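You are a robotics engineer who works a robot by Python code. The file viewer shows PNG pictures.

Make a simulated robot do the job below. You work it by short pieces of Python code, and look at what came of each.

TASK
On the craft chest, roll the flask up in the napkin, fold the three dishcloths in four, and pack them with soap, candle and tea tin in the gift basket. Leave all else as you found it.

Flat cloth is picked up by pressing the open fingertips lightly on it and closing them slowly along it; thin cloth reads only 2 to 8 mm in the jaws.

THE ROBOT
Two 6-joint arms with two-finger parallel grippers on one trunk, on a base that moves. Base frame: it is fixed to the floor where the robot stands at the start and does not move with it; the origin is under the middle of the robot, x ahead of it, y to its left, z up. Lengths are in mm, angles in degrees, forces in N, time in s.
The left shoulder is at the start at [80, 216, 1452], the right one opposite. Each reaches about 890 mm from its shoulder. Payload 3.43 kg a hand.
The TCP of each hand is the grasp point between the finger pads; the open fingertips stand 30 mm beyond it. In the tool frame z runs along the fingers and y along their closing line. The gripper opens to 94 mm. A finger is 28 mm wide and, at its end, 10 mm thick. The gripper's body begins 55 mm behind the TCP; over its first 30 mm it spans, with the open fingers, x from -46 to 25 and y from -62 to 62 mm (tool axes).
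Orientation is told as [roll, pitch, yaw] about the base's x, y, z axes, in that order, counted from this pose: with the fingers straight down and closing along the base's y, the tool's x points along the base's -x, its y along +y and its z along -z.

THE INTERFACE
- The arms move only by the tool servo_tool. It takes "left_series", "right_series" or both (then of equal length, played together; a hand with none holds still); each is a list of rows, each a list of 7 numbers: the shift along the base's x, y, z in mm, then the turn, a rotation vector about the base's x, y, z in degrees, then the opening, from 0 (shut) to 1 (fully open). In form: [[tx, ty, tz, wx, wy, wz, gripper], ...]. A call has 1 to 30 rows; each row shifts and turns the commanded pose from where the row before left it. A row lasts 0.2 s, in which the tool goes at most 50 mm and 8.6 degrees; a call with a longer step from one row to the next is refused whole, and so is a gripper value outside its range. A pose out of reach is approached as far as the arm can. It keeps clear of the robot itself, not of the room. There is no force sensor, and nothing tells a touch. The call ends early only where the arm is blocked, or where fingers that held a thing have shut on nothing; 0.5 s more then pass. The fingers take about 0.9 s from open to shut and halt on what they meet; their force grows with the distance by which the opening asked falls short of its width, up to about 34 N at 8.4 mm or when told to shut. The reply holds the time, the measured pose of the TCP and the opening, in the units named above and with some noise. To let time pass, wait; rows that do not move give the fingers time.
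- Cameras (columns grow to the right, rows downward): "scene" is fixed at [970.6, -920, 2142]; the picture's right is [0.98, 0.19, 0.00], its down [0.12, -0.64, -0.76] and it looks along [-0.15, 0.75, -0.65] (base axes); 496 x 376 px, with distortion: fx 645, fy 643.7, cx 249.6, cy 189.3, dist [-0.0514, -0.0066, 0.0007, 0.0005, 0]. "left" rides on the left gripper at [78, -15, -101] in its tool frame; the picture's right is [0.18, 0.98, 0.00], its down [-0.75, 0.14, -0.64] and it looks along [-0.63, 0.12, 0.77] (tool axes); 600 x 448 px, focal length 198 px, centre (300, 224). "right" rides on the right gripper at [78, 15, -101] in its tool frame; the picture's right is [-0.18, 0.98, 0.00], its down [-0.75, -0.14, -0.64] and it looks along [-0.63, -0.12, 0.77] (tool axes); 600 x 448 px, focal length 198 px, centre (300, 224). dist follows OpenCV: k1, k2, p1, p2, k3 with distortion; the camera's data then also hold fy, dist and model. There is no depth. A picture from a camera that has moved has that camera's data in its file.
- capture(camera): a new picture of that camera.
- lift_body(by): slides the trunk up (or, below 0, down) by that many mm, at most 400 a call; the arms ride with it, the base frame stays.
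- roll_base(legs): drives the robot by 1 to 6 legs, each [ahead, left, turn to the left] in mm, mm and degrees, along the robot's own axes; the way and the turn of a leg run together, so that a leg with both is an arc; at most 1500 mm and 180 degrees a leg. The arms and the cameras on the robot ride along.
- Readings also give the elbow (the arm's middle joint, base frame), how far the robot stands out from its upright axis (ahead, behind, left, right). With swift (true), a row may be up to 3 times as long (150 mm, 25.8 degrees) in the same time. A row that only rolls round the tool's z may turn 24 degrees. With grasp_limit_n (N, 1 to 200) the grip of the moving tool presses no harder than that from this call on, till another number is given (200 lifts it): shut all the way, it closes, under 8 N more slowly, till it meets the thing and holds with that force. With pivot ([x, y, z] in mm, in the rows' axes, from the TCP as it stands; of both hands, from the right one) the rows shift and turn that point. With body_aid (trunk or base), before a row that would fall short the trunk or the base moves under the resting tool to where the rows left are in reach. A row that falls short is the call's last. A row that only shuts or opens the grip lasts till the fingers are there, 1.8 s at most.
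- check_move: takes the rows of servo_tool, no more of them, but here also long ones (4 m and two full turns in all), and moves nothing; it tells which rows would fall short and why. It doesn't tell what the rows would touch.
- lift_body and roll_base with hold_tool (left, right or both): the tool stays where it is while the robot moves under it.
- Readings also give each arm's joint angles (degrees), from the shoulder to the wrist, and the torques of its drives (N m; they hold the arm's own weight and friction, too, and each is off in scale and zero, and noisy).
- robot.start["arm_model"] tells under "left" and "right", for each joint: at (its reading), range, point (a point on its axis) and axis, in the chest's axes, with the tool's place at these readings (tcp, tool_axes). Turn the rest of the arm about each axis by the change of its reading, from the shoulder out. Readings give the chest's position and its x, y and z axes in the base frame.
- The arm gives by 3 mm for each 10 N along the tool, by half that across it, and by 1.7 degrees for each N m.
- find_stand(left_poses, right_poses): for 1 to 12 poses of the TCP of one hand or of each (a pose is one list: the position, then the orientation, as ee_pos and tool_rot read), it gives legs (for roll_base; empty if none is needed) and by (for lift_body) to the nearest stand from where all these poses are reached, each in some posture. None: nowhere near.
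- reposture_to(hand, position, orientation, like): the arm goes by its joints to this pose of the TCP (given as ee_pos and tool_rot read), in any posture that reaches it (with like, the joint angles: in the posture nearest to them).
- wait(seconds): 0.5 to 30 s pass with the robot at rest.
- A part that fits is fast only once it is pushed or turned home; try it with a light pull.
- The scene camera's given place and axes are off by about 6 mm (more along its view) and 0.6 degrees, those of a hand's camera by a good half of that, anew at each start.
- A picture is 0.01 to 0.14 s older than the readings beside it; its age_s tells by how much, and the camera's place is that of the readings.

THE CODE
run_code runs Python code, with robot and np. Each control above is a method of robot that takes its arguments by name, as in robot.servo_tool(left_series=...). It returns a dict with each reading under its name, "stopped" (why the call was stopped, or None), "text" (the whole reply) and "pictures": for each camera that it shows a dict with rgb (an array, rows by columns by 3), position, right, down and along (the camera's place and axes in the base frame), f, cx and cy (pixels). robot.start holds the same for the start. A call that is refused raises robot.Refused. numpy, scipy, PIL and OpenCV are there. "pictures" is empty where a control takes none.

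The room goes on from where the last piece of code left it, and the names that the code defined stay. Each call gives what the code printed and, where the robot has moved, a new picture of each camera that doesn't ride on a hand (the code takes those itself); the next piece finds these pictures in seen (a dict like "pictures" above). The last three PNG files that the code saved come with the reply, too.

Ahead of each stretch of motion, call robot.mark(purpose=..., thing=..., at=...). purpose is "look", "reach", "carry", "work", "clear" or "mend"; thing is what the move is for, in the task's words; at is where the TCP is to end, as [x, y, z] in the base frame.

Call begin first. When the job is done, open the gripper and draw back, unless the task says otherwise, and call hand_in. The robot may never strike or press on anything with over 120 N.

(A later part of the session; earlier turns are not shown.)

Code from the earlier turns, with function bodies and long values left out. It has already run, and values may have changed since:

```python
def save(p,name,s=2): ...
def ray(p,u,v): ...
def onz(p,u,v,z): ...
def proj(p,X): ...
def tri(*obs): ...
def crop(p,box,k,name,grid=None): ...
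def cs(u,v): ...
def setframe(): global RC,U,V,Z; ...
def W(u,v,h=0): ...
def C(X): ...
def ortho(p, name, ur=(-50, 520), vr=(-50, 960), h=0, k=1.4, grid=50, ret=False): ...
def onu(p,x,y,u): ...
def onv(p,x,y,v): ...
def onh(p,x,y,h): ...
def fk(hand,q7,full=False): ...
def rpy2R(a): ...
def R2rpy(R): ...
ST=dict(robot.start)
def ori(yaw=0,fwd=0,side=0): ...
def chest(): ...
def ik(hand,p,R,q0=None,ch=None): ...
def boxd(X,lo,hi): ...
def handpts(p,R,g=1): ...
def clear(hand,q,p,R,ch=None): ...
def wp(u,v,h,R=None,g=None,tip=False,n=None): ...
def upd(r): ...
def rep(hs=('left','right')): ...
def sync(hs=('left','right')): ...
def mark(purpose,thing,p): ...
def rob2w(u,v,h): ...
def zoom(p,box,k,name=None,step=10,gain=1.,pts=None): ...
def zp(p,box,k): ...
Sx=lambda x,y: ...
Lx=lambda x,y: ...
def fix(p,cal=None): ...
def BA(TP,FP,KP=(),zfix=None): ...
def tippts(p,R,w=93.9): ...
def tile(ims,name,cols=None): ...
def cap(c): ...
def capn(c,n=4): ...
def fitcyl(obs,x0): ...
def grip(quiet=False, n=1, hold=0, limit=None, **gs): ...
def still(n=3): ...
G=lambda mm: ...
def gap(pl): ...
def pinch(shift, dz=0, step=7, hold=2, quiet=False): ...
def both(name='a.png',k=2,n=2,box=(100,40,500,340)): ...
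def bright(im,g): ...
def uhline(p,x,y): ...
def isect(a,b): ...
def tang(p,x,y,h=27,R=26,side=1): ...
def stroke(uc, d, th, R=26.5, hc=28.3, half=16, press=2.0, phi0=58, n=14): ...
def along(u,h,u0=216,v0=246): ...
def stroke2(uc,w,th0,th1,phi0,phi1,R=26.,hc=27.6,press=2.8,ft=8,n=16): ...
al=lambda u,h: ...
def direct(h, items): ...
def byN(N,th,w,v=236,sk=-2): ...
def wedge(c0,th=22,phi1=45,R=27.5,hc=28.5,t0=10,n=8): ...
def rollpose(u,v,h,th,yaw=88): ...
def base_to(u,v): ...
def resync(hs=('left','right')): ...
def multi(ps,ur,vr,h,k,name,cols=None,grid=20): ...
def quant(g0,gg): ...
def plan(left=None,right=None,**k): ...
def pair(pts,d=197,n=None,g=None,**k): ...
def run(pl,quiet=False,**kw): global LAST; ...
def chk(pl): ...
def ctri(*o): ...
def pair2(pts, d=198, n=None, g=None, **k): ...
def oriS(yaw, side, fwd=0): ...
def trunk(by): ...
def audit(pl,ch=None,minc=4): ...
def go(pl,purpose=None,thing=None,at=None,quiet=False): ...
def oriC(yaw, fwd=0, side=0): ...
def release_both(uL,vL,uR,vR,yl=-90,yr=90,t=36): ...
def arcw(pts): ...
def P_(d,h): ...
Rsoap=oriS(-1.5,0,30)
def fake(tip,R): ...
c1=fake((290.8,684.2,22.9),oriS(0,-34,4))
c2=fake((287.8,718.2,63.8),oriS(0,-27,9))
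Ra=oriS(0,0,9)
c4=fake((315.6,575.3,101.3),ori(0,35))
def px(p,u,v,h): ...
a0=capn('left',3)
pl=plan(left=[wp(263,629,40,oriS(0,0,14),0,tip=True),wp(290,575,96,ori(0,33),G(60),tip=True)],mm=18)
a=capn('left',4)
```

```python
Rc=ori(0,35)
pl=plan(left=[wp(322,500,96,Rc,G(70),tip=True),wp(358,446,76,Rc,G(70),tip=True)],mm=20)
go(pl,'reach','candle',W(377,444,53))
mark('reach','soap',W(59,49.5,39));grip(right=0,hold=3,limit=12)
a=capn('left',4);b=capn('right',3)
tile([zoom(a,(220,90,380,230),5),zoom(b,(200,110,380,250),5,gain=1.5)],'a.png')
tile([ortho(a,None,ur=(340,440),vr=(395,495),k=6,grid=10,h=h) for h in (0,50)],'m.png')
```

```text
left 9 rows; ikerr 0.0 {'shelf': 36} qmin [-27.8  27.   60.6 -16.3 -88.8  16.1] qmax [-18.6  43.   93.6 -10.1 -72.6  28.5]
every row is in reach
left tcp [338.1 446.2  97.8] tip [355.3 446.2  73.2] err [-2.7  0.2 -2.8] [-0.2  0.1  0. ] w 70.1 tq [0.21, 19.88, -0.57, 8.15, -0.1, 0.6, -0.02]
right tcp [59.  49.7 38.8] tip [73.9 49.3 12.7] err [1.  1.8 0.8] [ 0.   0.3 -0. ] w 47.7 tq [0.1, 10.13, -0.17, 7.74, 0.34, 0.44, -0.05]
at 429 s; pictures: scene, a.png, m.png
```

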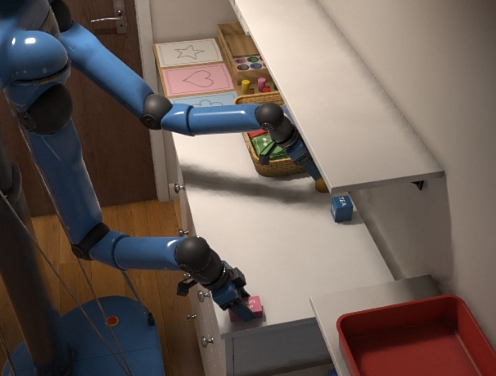

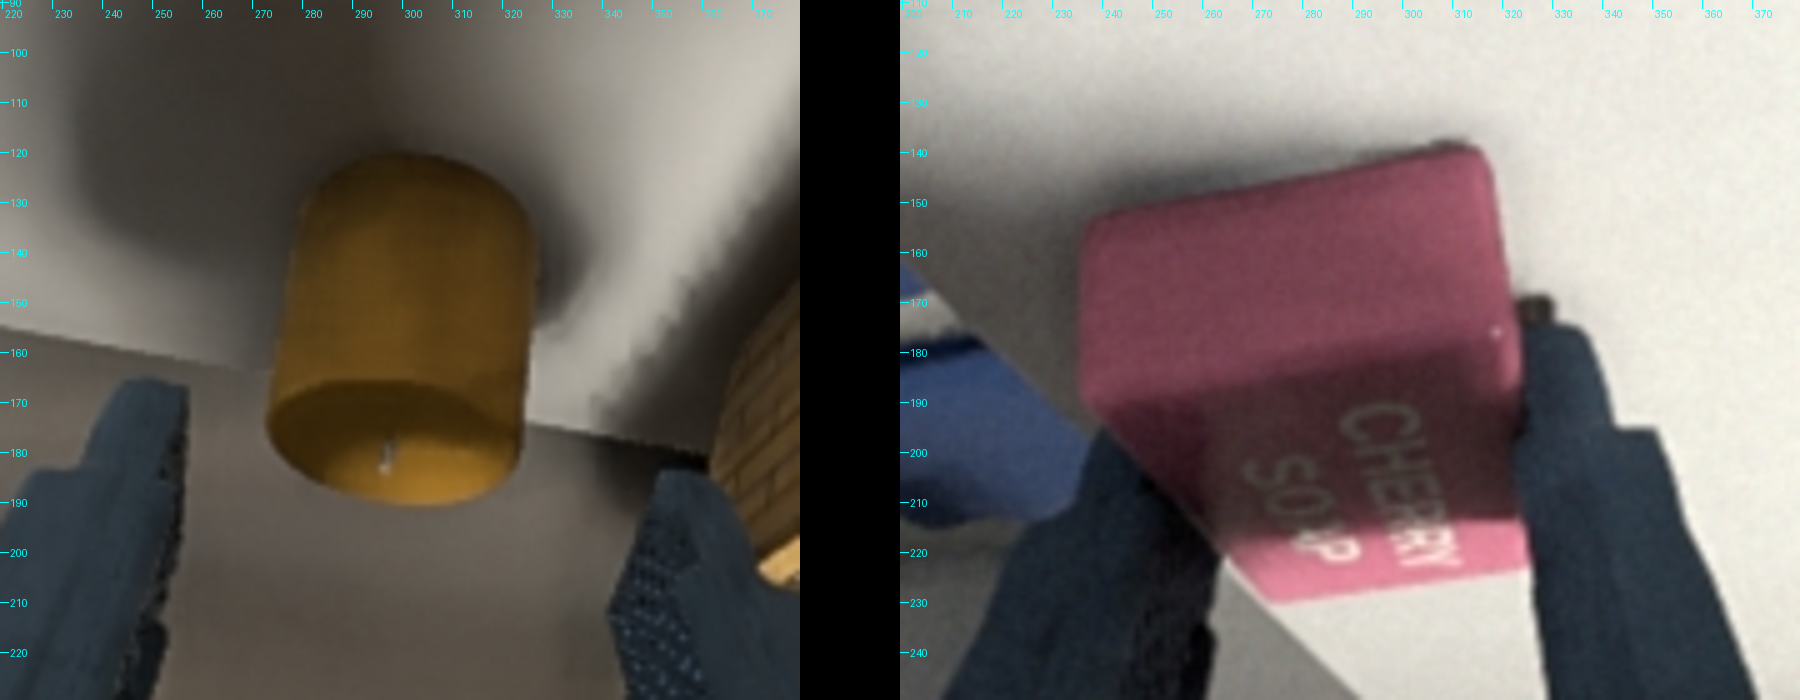

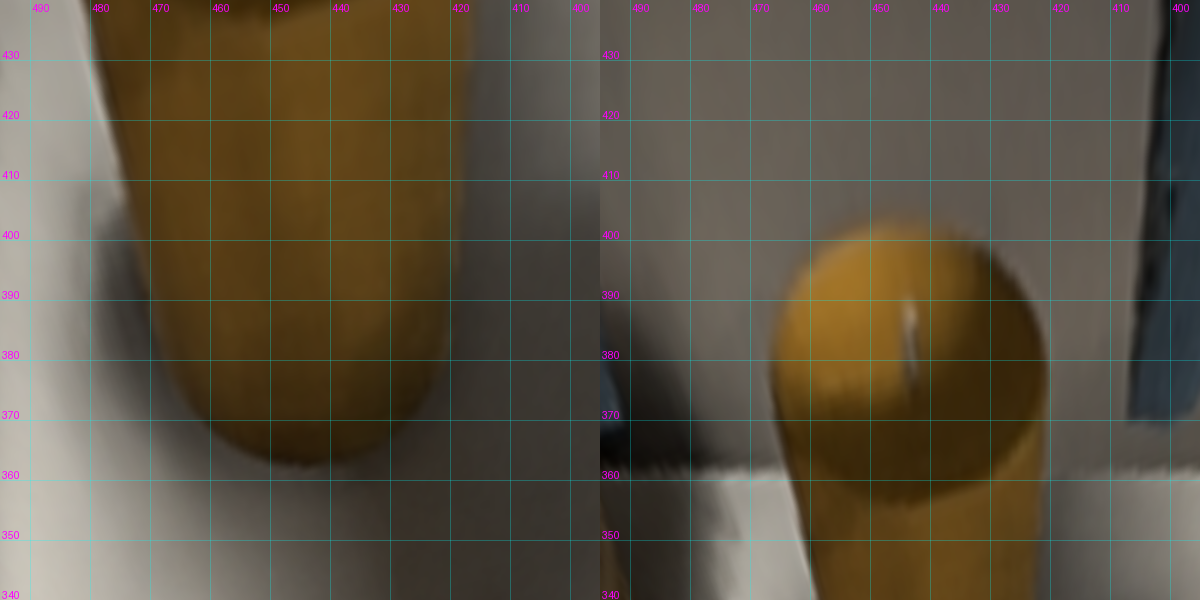

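```python
pl=plan(left=[wp(395.2,444.1,27.8,Rc,G(70),tip=True)],mm=14)
go(pl,'reach','candle',W(375,444,50))
grip(left=0,hold=3,limit=12)
a=capn('left',3);zoom(a,(200,100,420,260),4,'a.png',gain=1.3)
t=plan(left=[wp(391,446,70,Rc,0,tip=True),wp(376,468,104,Rc,0,tip=True),wp(345,545,104,Rc,0,tip=True),wp(334.5,565.5,85,Rc,0,tip=True),wp(334.5,565.5,31,Rc,0,tip=True)],mm=16);audit(t),chk(t)
```

```text
left 6 rows; ikerr 0.0 {'shelf': 53, 'wall': 59, 'bodyh': 67} qmin [-27.7  43.6  33.1 -18.1 -71.3  28.7] qmax [-26.4  52.9  58.7 -16.4 -55.2  32.8]
every row is in reach
left tcp [375.3 445.   49.8] tip [392.5 444.9  25.2] err [-2.6  0.9 -2.6] [-0.2  0.1  0. ] w 70.1 tq [-0.06, 22.6, -0.45, 7.64, -0.19, 0.74, 0.07]
left tcp [375.5 444.4  50. ] tip [392.8 444.3  25.5] err [-2.5  0.3 -2.4] [-0.2 -0.2  0.1] w 48.7 tq [-0.09, 23.14, -0.45, 8.05, -0.21, 0.75, 0.02]
left 17 rows; ikerr 0.0 {'shelf': 20, 'wall': 60} qmin [-26.4  29.   36.  -17.7 -82.5  16.1] qmax [-17.4  52.2  83.6 -10.1 -57.3  32. ]
every row is in reach
at 433 s; pictures: scene, a.png
```

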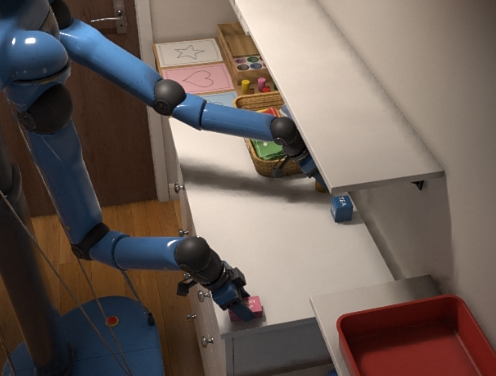

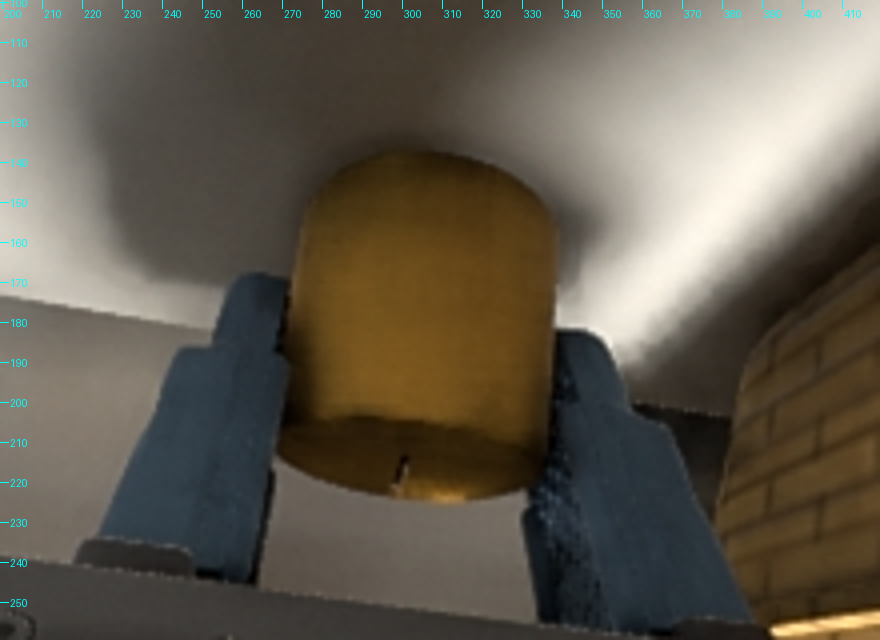

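```python
pl=plan(left=[wp(392,445,70,Rc,0,tip=True),wp(378,466,107,Rc,0,tip=True),wp(345,545,107,Rc,0,tip=True),wp(335,565.5,88,Rc,0,tip=True),wp(335,565.5,46,Rc,0,tip=True)],mm=18)
go(pl,'carry','candle',W(315,566,53))
a=capn('left',3);s=capn('scene',4);zoom(a,(150,40,470,260),4,'a.png',gain=1.3);zoom(s,(220,100,340,200),8,'s.png',gain=1.2)
```

```text
left 15 rows; ikerr 0.0 {'shelf': 17, 'wall': 60} qmin [-26.4  29.6  36.2 -17.7 -82.9  16. ] qmax [-17.4  52.2  83.8 -10.  -57.5  31.9]
every row is in reach
left tcp [315.3 566.6  68. ] tip [332.6 566.5  43.5] err [-2.5  1.1 -2.6] [-0.2 -0.2  0.1] w 48.7 tq [-0.02, 17.36, -0.46, 8.48, -0.05, 0.75, 0.01]
at 437 s; pictures: scene, a.png, s.png
```

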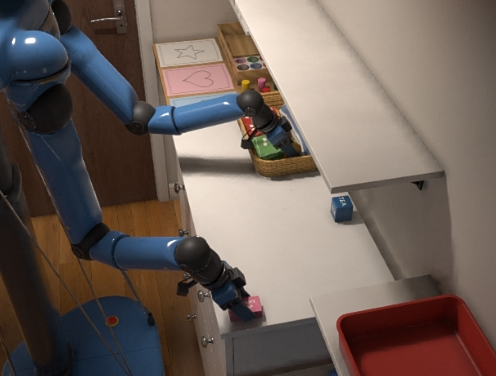

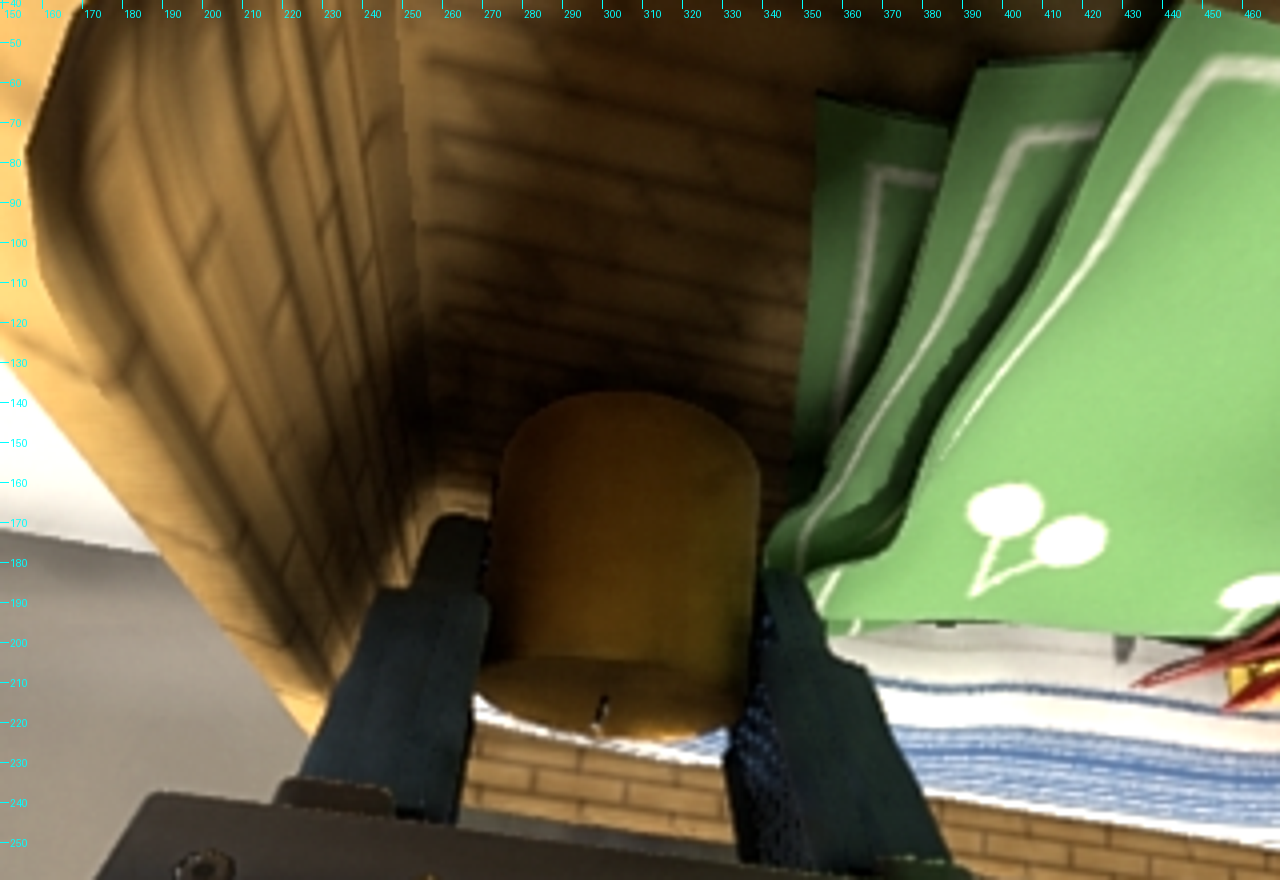

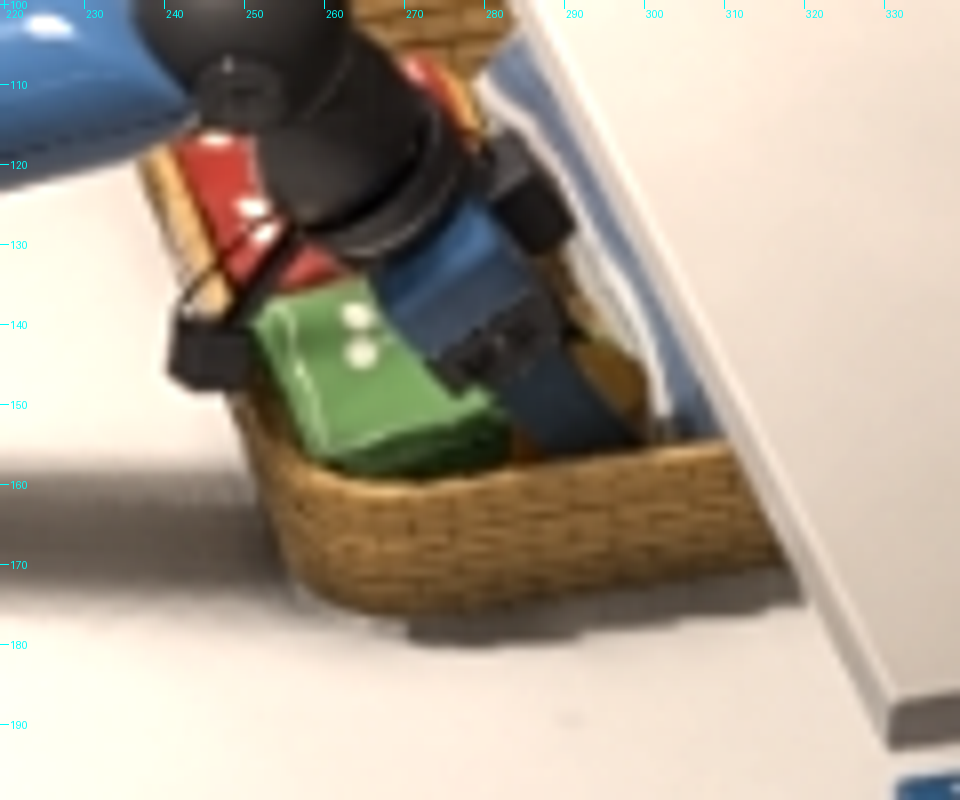

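```python
go(plan(left=[wp(335,564.5,30.8,Rc,0,tip=True)],mm=6))
a=capn('left',3);zoom(a,(220,100,400,240),5,'a.png',gain=2)
```

```text
left 4 rows; ikerr 0.0 {} qmin [-17.5  29.1  77.  -10.5 -74.7  17.3] qmax [-17.4  29.5  78.7 -10.3 -72.7  17.7]
every row is in reach
left tcp [315.5 565.5  54.8] tip [332.8 565.4  30.3] err [-2.3  1.  -0.6] [-0.2 -0.3  0.1] w 48.7 tq [-0.22, 14.04, -0.53, 6.74, 0.07, 0.24, 0.03]
at 438 s; pictures: scene, a.png
```

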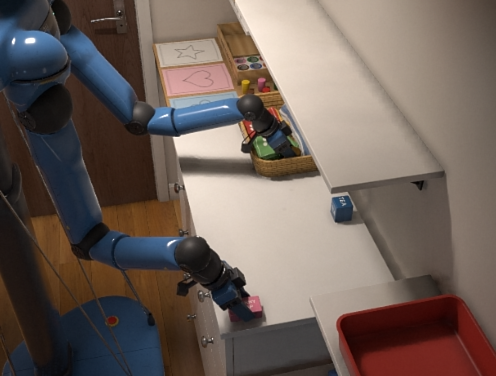

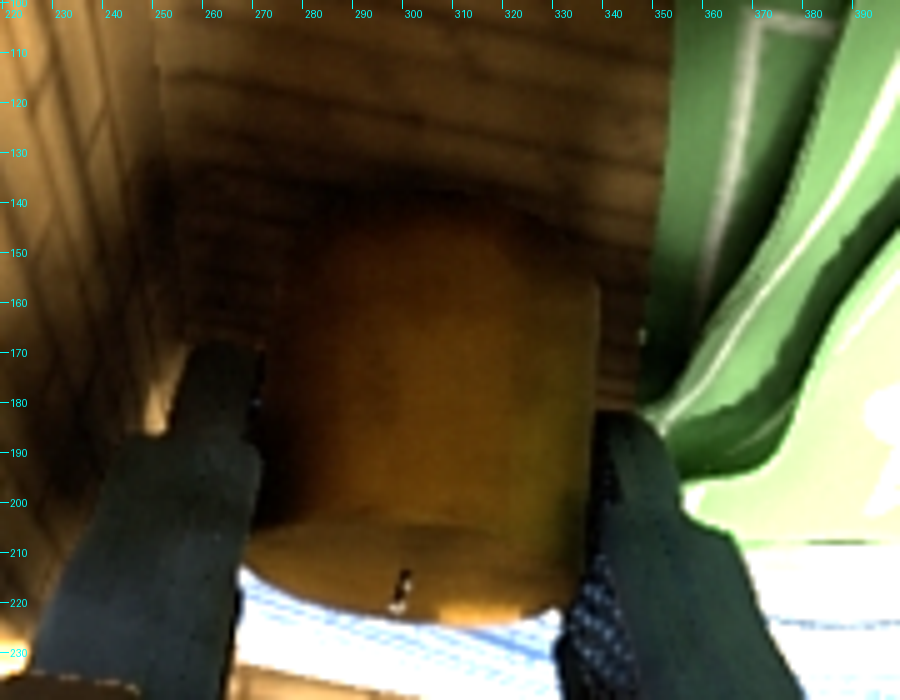

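```python
mark('clear','candle',W(120,800,150))
run(direct('left',[(W(335,564.5,32),Rc,G(57)),(W(335,565,32.5),Rc,G(57)),(W(335,565,32.5),Rc,G(57))]))
pl=plan(left=[wp(326,565.5,62,Rc,G(57),tip=True),wp(305,575,100,Rc,G(57),tip=True),wp(230,700,115,ori(-8,35),G(57),tip=True),wp(150,850,120,ori(-25,36),G(70),tip=True)],
        right=[wp(74,50,45,Rsoap,0,tip=True),wp(110,150,100,Rsoap,0,tip=True),wp(190,400,104,oriS(0,0,30),0,tip=True),wp(250,560,104,oriS(0,0,30),0,tip=True)],mm=30)
print(audit(pl),chk(pl))
```

```text
left tcp [314.9 565.4  54.5] tip [332.2 565.3  30. ] err [-2.9  0.4 -2.6] [-0.2 -0.3 -0. ] w 56.7 tq [-0.01, 16.58, -0.51, 8.12, -0.06, 0.71, 0.01]
left 21 rows; ikerr 0.0 {'shelf': 43, 'bodyh': 65} qmin [ -17.7    7.4   80.3  -10.3 -100.2  -40.9] qmax [ 22.3  29.  127.   13.  -75.8  17.2]
right 21 rows; ikerr 0.0 {'shelf': 60, 'bodyh': 59} qmin [ -31.9    3.1   90.   -15.3 -105.4  -35.7] qmax [ 43.1  30.8 129.1  19.5 -94.5  27. ]
gap 150
every row is in reach
True True
at 439 s; pictures: scene
```

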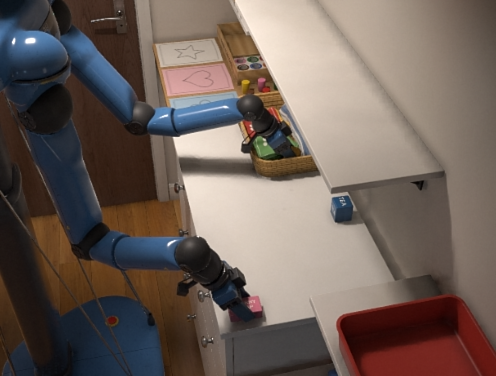

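```python
Rp=oriS(0,0,30)
pl=plan(left=[wp(326,565.5,62,Rc,G(57),tip=True),wp(305,575,100,Rc,G(57),tip=True),wp(230,700,115,ori(-8,35),G(57),tip=True),wp(160,830,120,ori(-22,36),G(70),tip=True),wp(150,850,120,ori(-25,36),G(70),tip=True)],
        right=[wp(74,50,45,Rsoap,0,tip=True),wp(110,150,100,Rsoap,0,tip=True),wp(190,400,104,Rp,0,tip=True),wp(280,615,102,Rp,0,tip=True),wp(298,646,58,Rp,0,tip=True)],mm=30)
go(pl,'carry','soap',W(283,648,52))
a,b=both('a.png');s=capn('scene',4);zoom(s,(220,90,340,200),8,'s.png',gain=1.2)
```

```text
left 25 rows; ikerr 0.0 {'shelf': 43, 'bodyh': 65} qmin [ -17.7    7.4   80.3  -10.3 -100.2  -40.9] qmax [ 22.3  29.  127.   13.  -75.8  17.2]
right 25 rows; ikerr 0.0 {'shelf': 37, 'bodyh': 59} qmin [ -36.5    3.1   57.5  -17.7 -105.4  -35.7] qmax [ 43.1  44.1 129.1  19.5 -77.2  36.6]
gap 99
every row is in reach
left tcp [130.1 850.5 141.5] tip [147.9 850.3 117.3] err [-2.2  0.5 -2.8] [-0.4 -0.2 -0.2] w 69.8 tq [-0.45, 9.28, -0.53, 6.49, 0.2, 0.75, 0.07]
right tcp [283.7 649.3  84.6] tip [298.6 649.2  58.6] err [0.7 3.3 0.6] [-0.2  0.2 -0.1] w 47.7 tq [0.02, 23.12, 0.59, 8.77, -0.33, 0.46, 0.01]
at 444 s; pictures: scene, a.png, s.png
```

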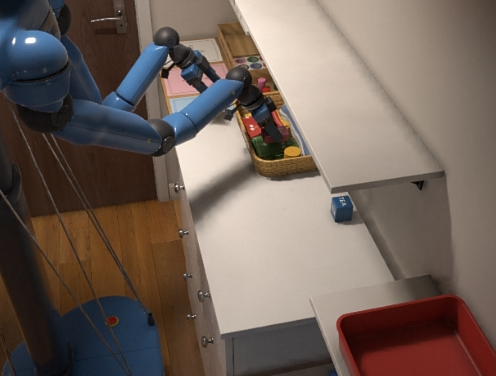

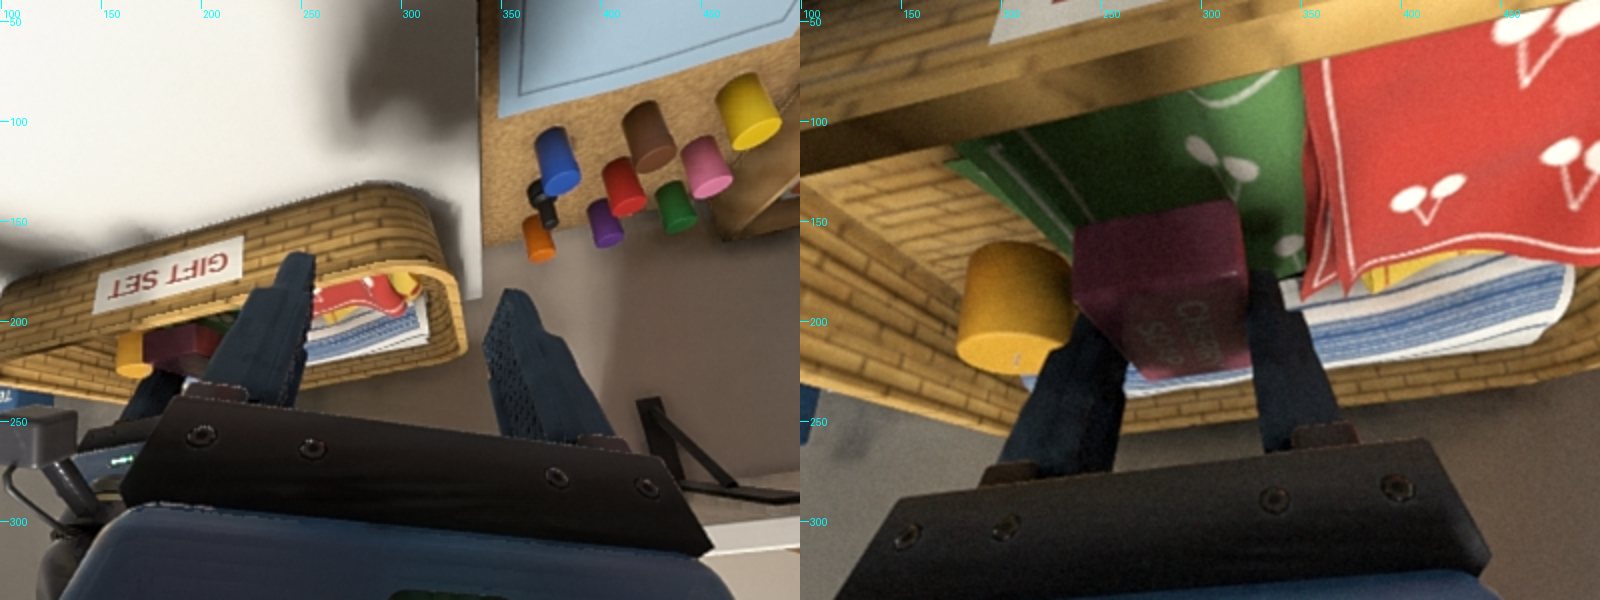

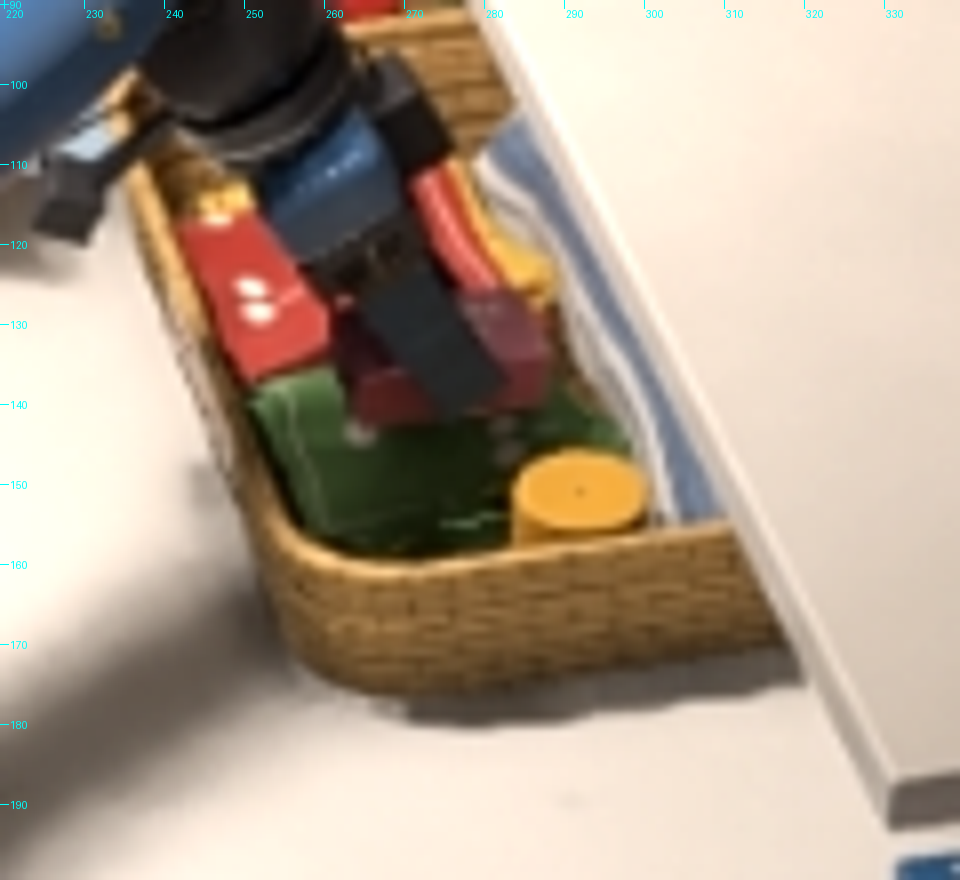

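```python
go(plan(right=[wp(298,646,24,Rp,0,tip=True)],mm=8))
b=capn('right',4);zoom(b,(150,80,420,260),4,'b.png',gain=2)
```

```text
right 6 rows; ikerr 0.0 {'shelf': 68} qmin [-36.5  43.7  52.1 -18.2 -76.8  36.7] qmax [-36.5  43.9  57.2 -17.7 -71.7  38.4]
every row is in reach
right tcp [283.8 648.7  50.8] tip [298.8 648.6  24.8] err [0.8 2.7 0.8] [-0.2  0.2 -0.1] w 47.7 tq [0.49, 23.2, -0.14, 8.38, -0.4, 0.44, 0.0]
at 446 s; pictures: scene, b.png
```

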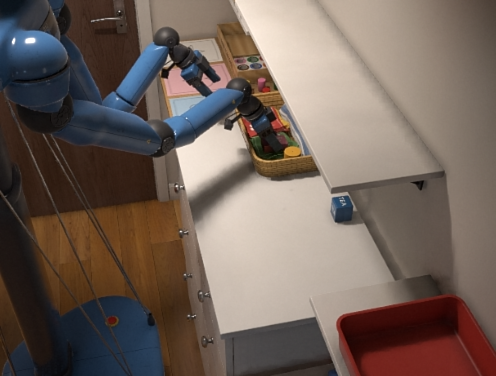

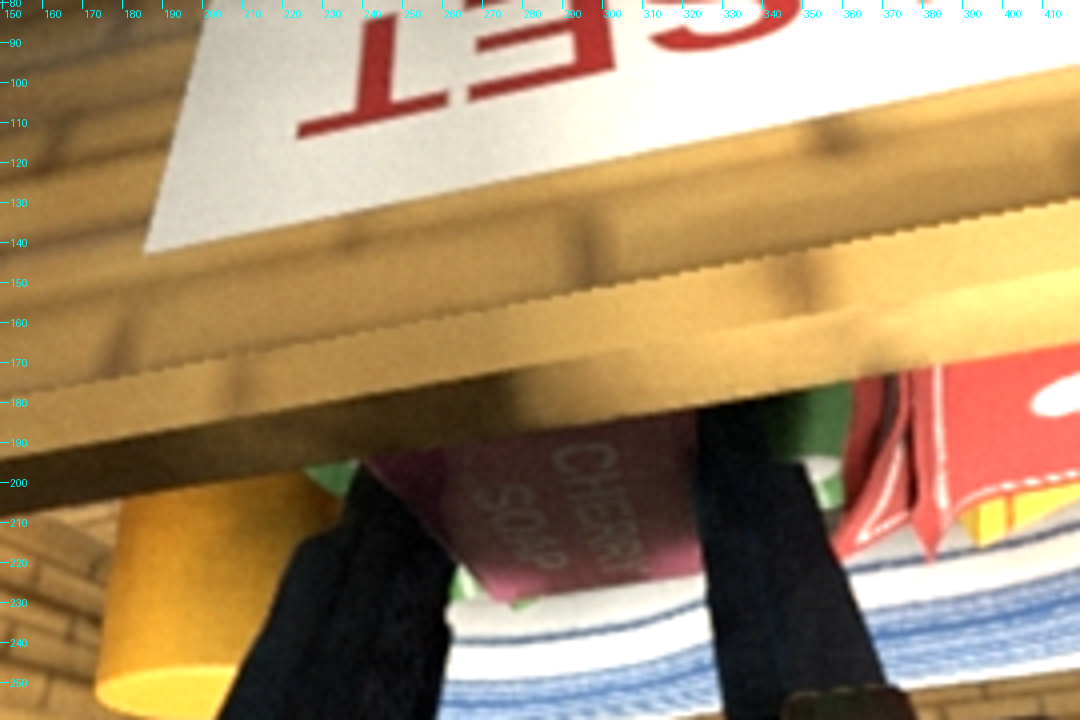

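```python
mark('clear','soap',W(270,640,125))
run(direct('right',[(W(298,646,22.5),Rp,0),(W(298,646,22.5),Rp,G(56)),(W(298,646,23),Rp,G(56)),(W(298,646,23),Rp,G(56))]))
Rt=ori(0,28)
pl=plan(right=[wp(293,646,55,Rp,G(56),tip=True),wp(280,625,96,ori(0,32),G(60),tip=True),wp(275,480,98,ori(0,32),G(68),tip=True),wp(315,345,84,ori(0,31),G(68),tip=True),wp(350,314,70,ori(0,29),G(68),tip=True)],mm=28)
go(pl,'reach','tea tin',W(387,316,52))
a,b=both('a.png');s=capn('scene',6);zoom(s,(220,80,340,190),8,'s.png',gain=1.2)
tile([bright(ortho(b,None,ur=(350,450),vr=(265,365),k=6,grid=10,h=h),1.6) for h in (0,48)],'m.png')
```

```text
right tcp [283.3 648.9  49.7] tip [298.2 648.8  23.7] err [0.3 2.9 0.7] [-0.2  0.2 -0.1] w 55.5 tq [0.13, 22.12, -0.1, 8.3, -0.39, 0.38, -0.06]
right 16 rows; ikerr 0.0 {'shelf': 36} qmin [-36.9  25.5  54.9 -18.2 -91.7   2.2] qmax [ -2.5  43.4  96.4  -1.1 -74.2  37.6]
every row is in reach
right tcp [336.3 316.4  96.9] tip [350.8 316.4  70.6] err [0.8 2.4 0.7] [-0.1  0.1  0. ] w 67.6 tq [-0.16, 20.06, -0.29, 7.92, -0.02, 0.38, -0.08]
at 451 s; pictures: scene, a.png, s.png, m.png
```

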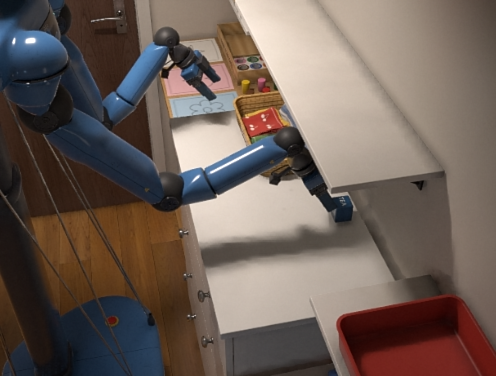

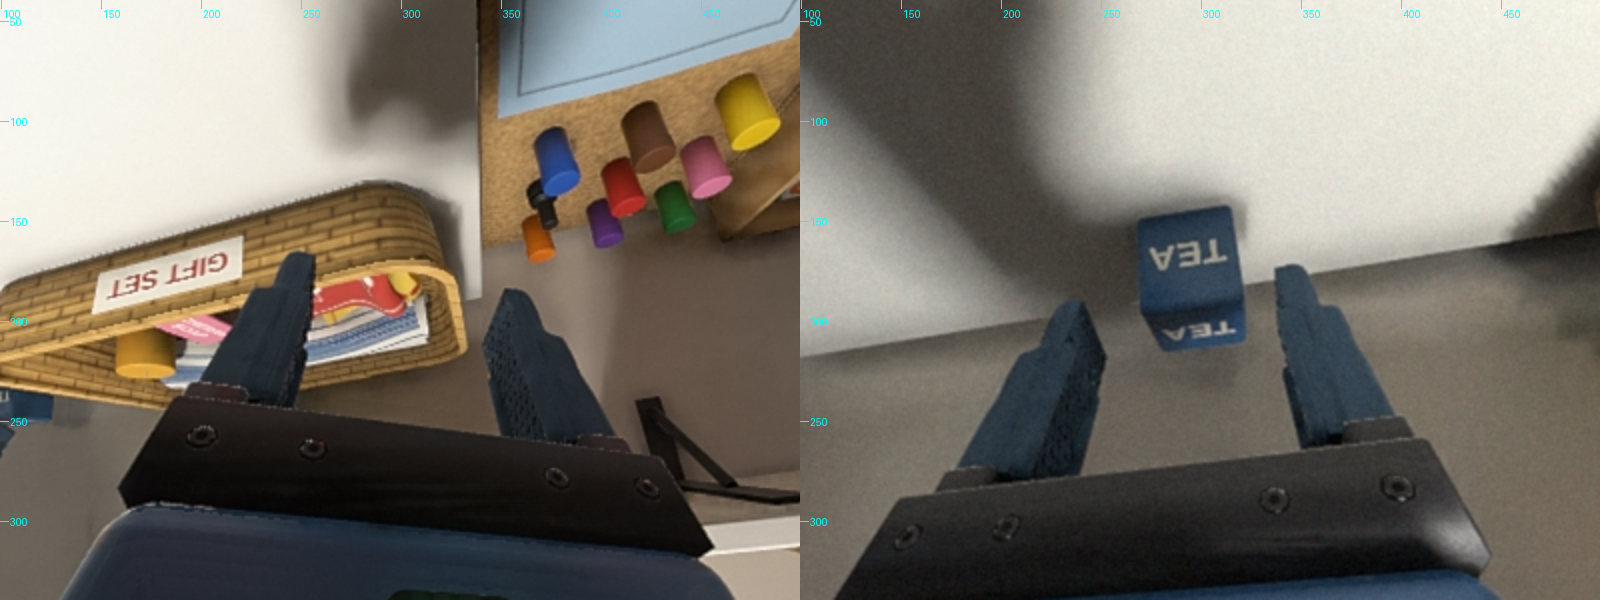

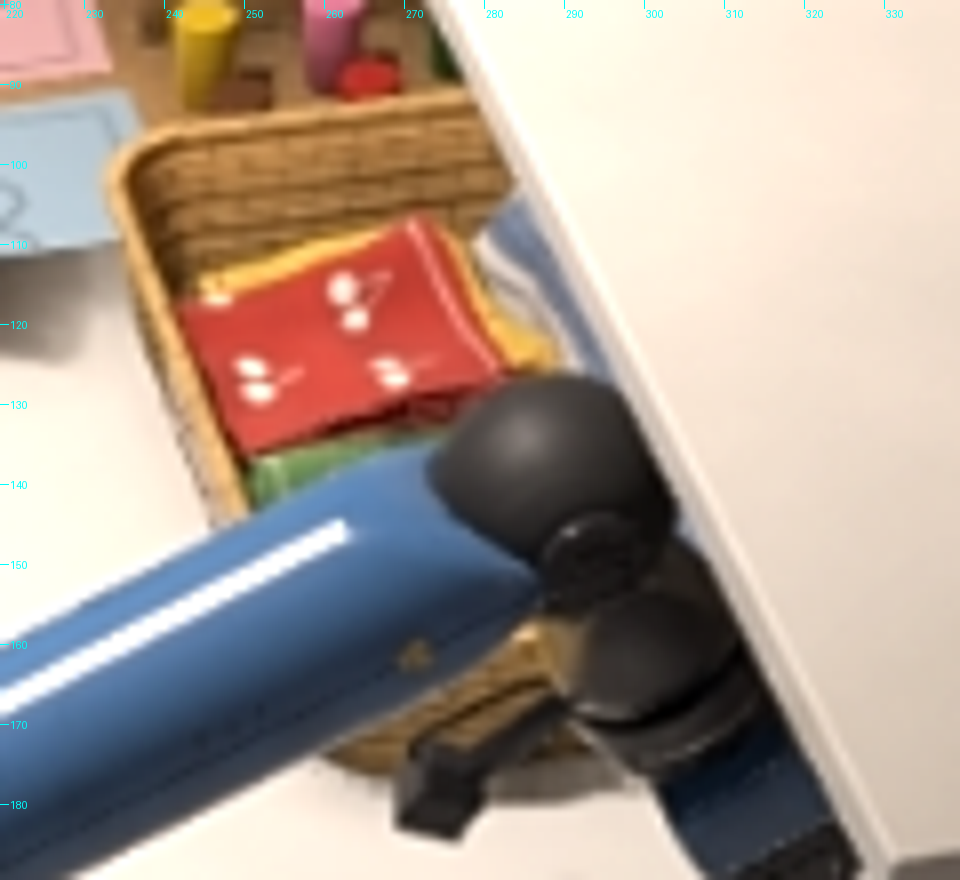

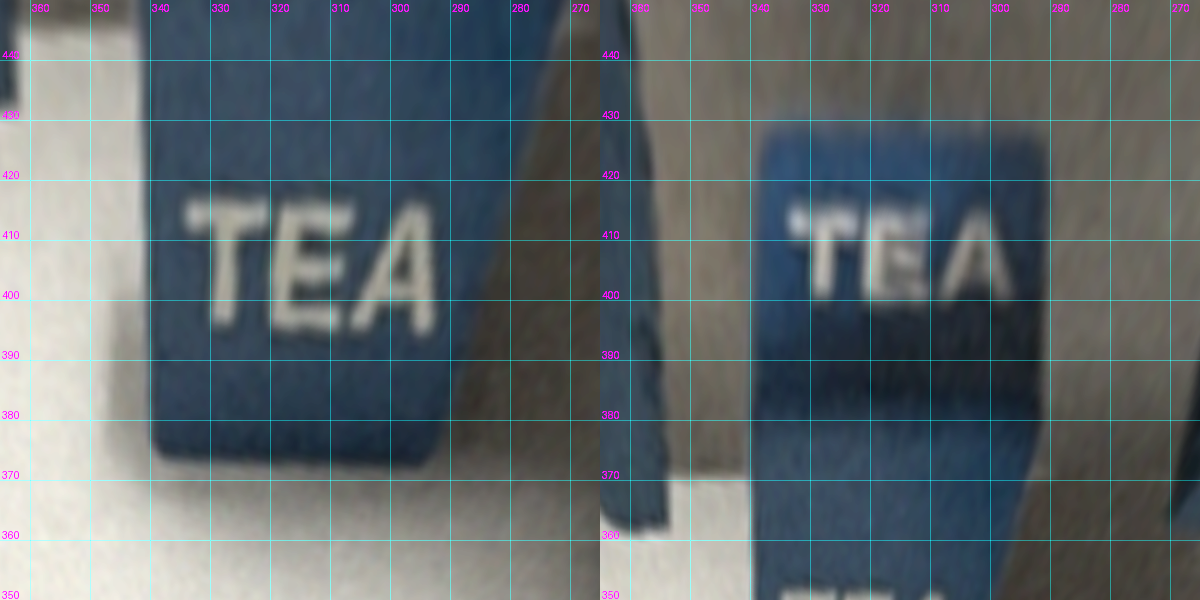

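```python
Rt=oriS(-1.8,0,28)
go(plan(right=[wp(383,314,50,Rt,G(68),tip=True),wp(400.3,313.7,26.3,Rt,G(68),tip=True)],mm=14),'reach','tea tin',W(387,316,53))
grip(right=0,hold=3,limit=12)
b=capn('right',3);zoom(b,(200,100,420,260),4,'a.png',gain=1.6)
Rq=ori(0,28)
t=plan(right=[wp(392,316,45,Rt,0,tip=True),wp(330,385,88,ori(0,31),0,tip=True),wp(285,470,107,ori(0,31),0,tip=True),wp(274,545,106,ori(0,30),0,tip=True),wp(273,559,85,Rq,0,tip=True),wp(273,559,46,Rq,0,tip=True)],mm=20);audit(t),chk(t)
```

```text
right 6 rows; ikerr 0.0 {'shelf': 44, 'wall': 52} qmin [ -2.6  34.4  55.7  -2.1 -82.8   2.5] qmax [ -2.5  42.3  77.2  -1.3 -70.1   4.4]
every row is in reach
right tcp [386.5 316.9  54.2] tip [400.5 316.5  27.7] err [0.2 2.8 1.4] [0.  0.1 0.1] w 67.6 tq [0.07, 21.43, -0.49, 7.61, -0.01, 0.43, -0.1]
right tcp [386.7 316.8  54.2] tip [400.8 316.4  27.7] err [0.5 2.7 1.4] [0.  0.1 0.2] w 51.8 tq [0.04, 20.1, -0.28, 6.5, 0.03, 0.4, -0.08]
right 20 rows; ikerr 0.0 {'shelf': 27, 'wall': 55} qmin [-30.1  29.   58.5 -13.9 -93.1   4.4] qmax [ -2.6  41.7  93.   -2.1 -72.3  28.1]
every row is in reach
at 455 s; pictures: scene, a.png
```

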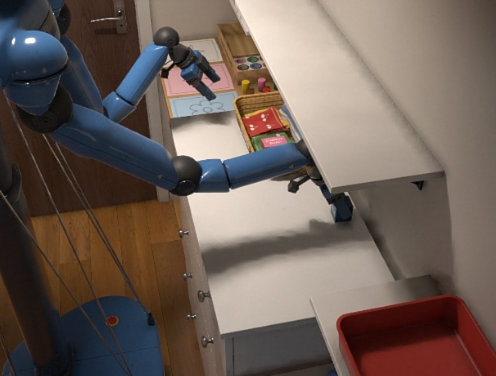

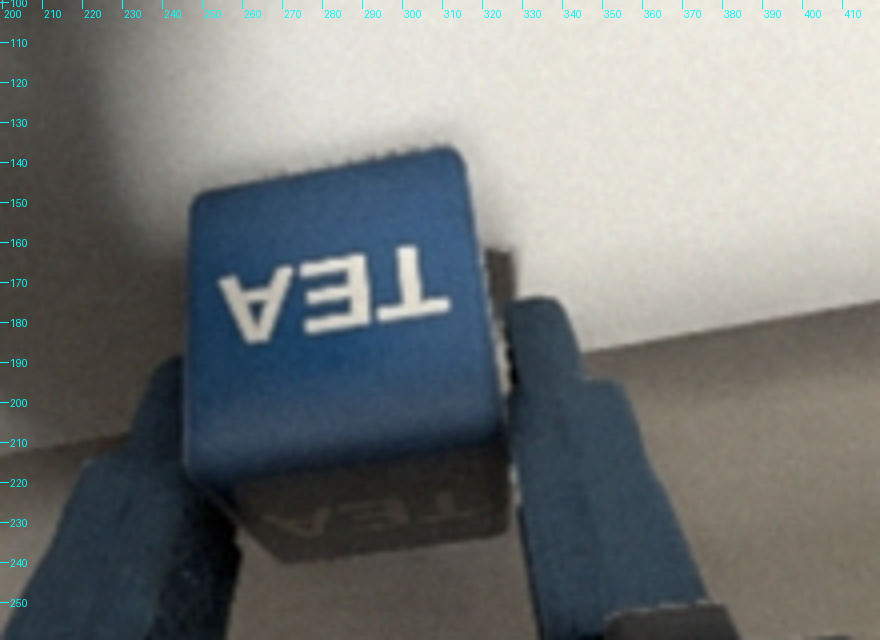

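```python
grip(right=0,hold=2,limit=12)
b=capn('right',3);zoom(b,(200,100,420,260),4,'a.png',gain=1.6)
```

```text
right tcp [386.7 316.8  54.2] tip [400.8 316.4  27.7] err [0.5 2.7 1.4] [0.  0.1 0.2] w 51.8 tq [-0.63, 20.7, -0.31, 6.84, -0.03, 0.31, -0.02]
at 456 s; pictures: scene, a.png
```

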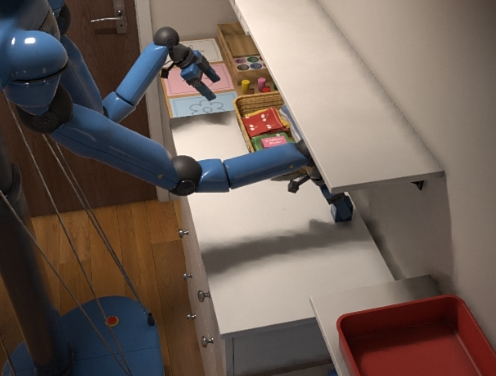

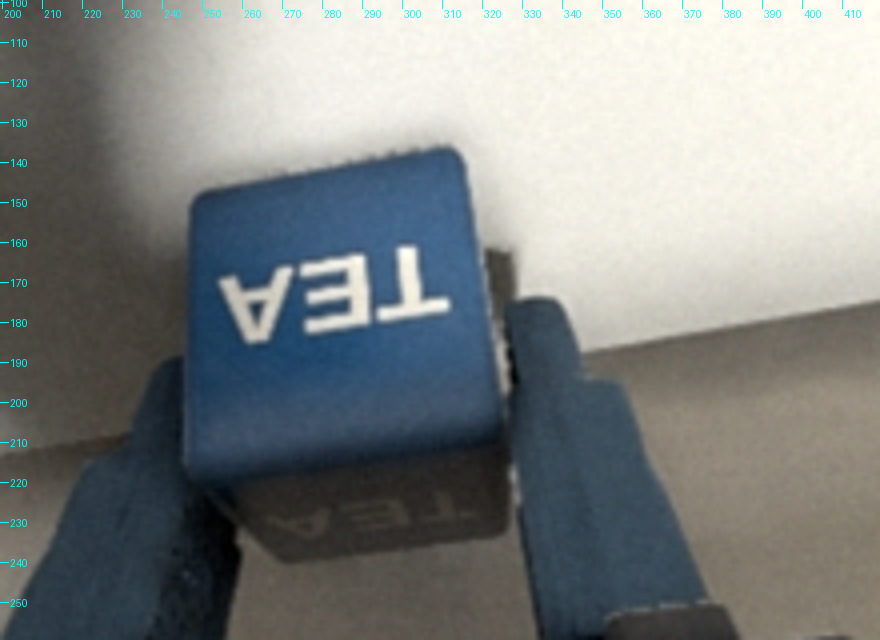

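```python
for xy in((249,148),(314,135.5)):print('bottom',onh(b,*xy,0).round(1))
for xy in((245.5,217),(325.5,208),(326.5,233),(270,240)):print('top',[onh(b,*xy,h).round(1) for h in(48,52)])
for xy in((326.5,175),(326.8,205),(333,255)):print('finger',onv(b,*xy,316.6+25.9).round(1))
s=capn('scene',8);zoom(s,(315,180,365,230),16,'s.png',gain=1.8)
tile([zoom(b,(305,160,355,260),10,gain=2.5),zoom(b,(220,170,280,270),10,gain=3)],'a.png')
```

```text
bottom [372.2 294.8   0. ]
bottom [373.4 339.5   0. ]
top [array([379.6, 289.9,  48. ]), array([371.9, 293.6,  52. ])]
top [array([384.9, 339.9,  48. ]), array([376.9, 339.9,  52. ])]
top [array([431.3, 337.5,  48. ]), array([419.8, 337.7,  52. ])]
top [array([428.6, 289.5,  48. ]), array([417.3, 293.1,  52. ])]
finger [348.6 342.5  50. ]
finger [571.7 342.5 -49.8]
finger [3358.   342.5 -603.1]
at 456 s; pictures: s.png, a.png
```

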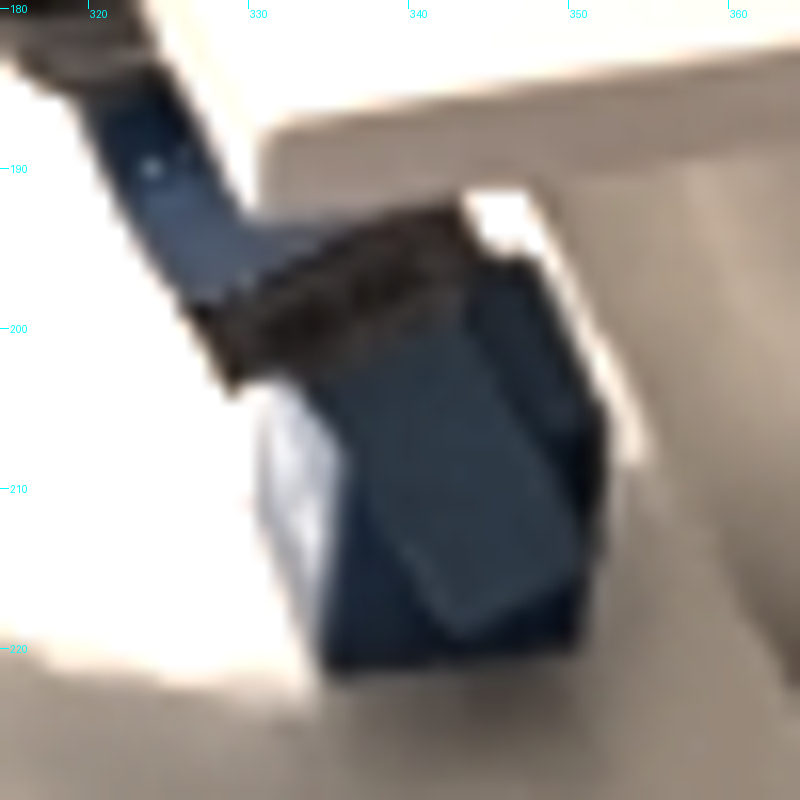

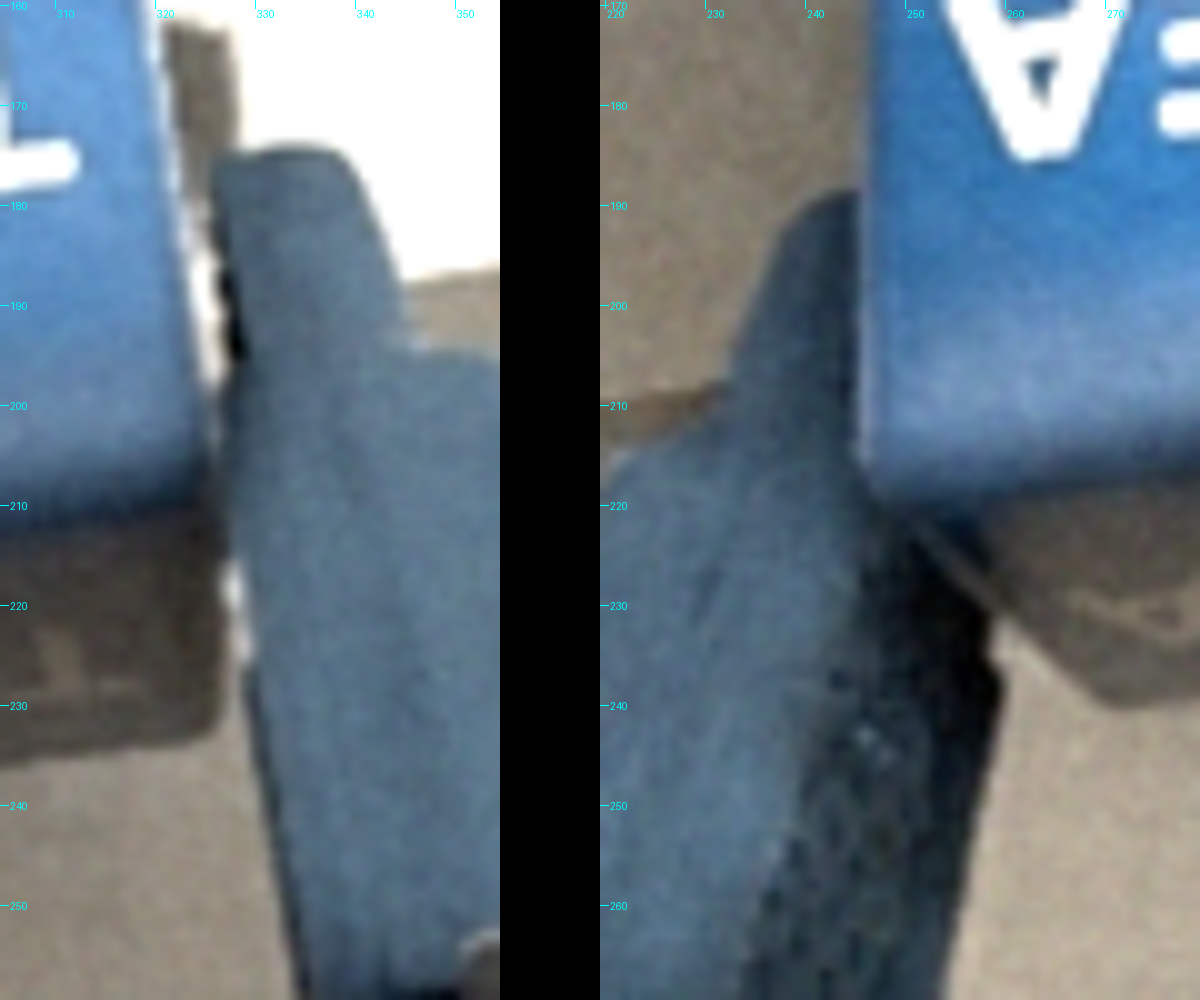

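```python
go(plan(right=[wp(392,316,46,Rt,0,tip=True)],mm=8),'carry','tea tin',W(259,563,58))
b=capn('right',3);zoom(b,(200,100,420,260),4,'a.png',gain=1.6)
```

```text
right 4 rows; ikerr 0.0 {'shelf': 64, 'wall': 53} qmin [ -2.8  40.9  56.6  -2.2 -74.8   4.5] qmax [ -2.6  42.1  61.8  -2.1 -70.8   4.5]
every row is in reach
right tcp [378.9 318.8  73. ] tip [392.9 318.4  46.5] err [0.9 2.4 0.5] [0.  0.1 0.2] w 51.8 tq [-0.59, 21.88, 0.04, 8.07, -0.13, 0.55, -0.13]
at 457 s; pictures: scene, a.png
```

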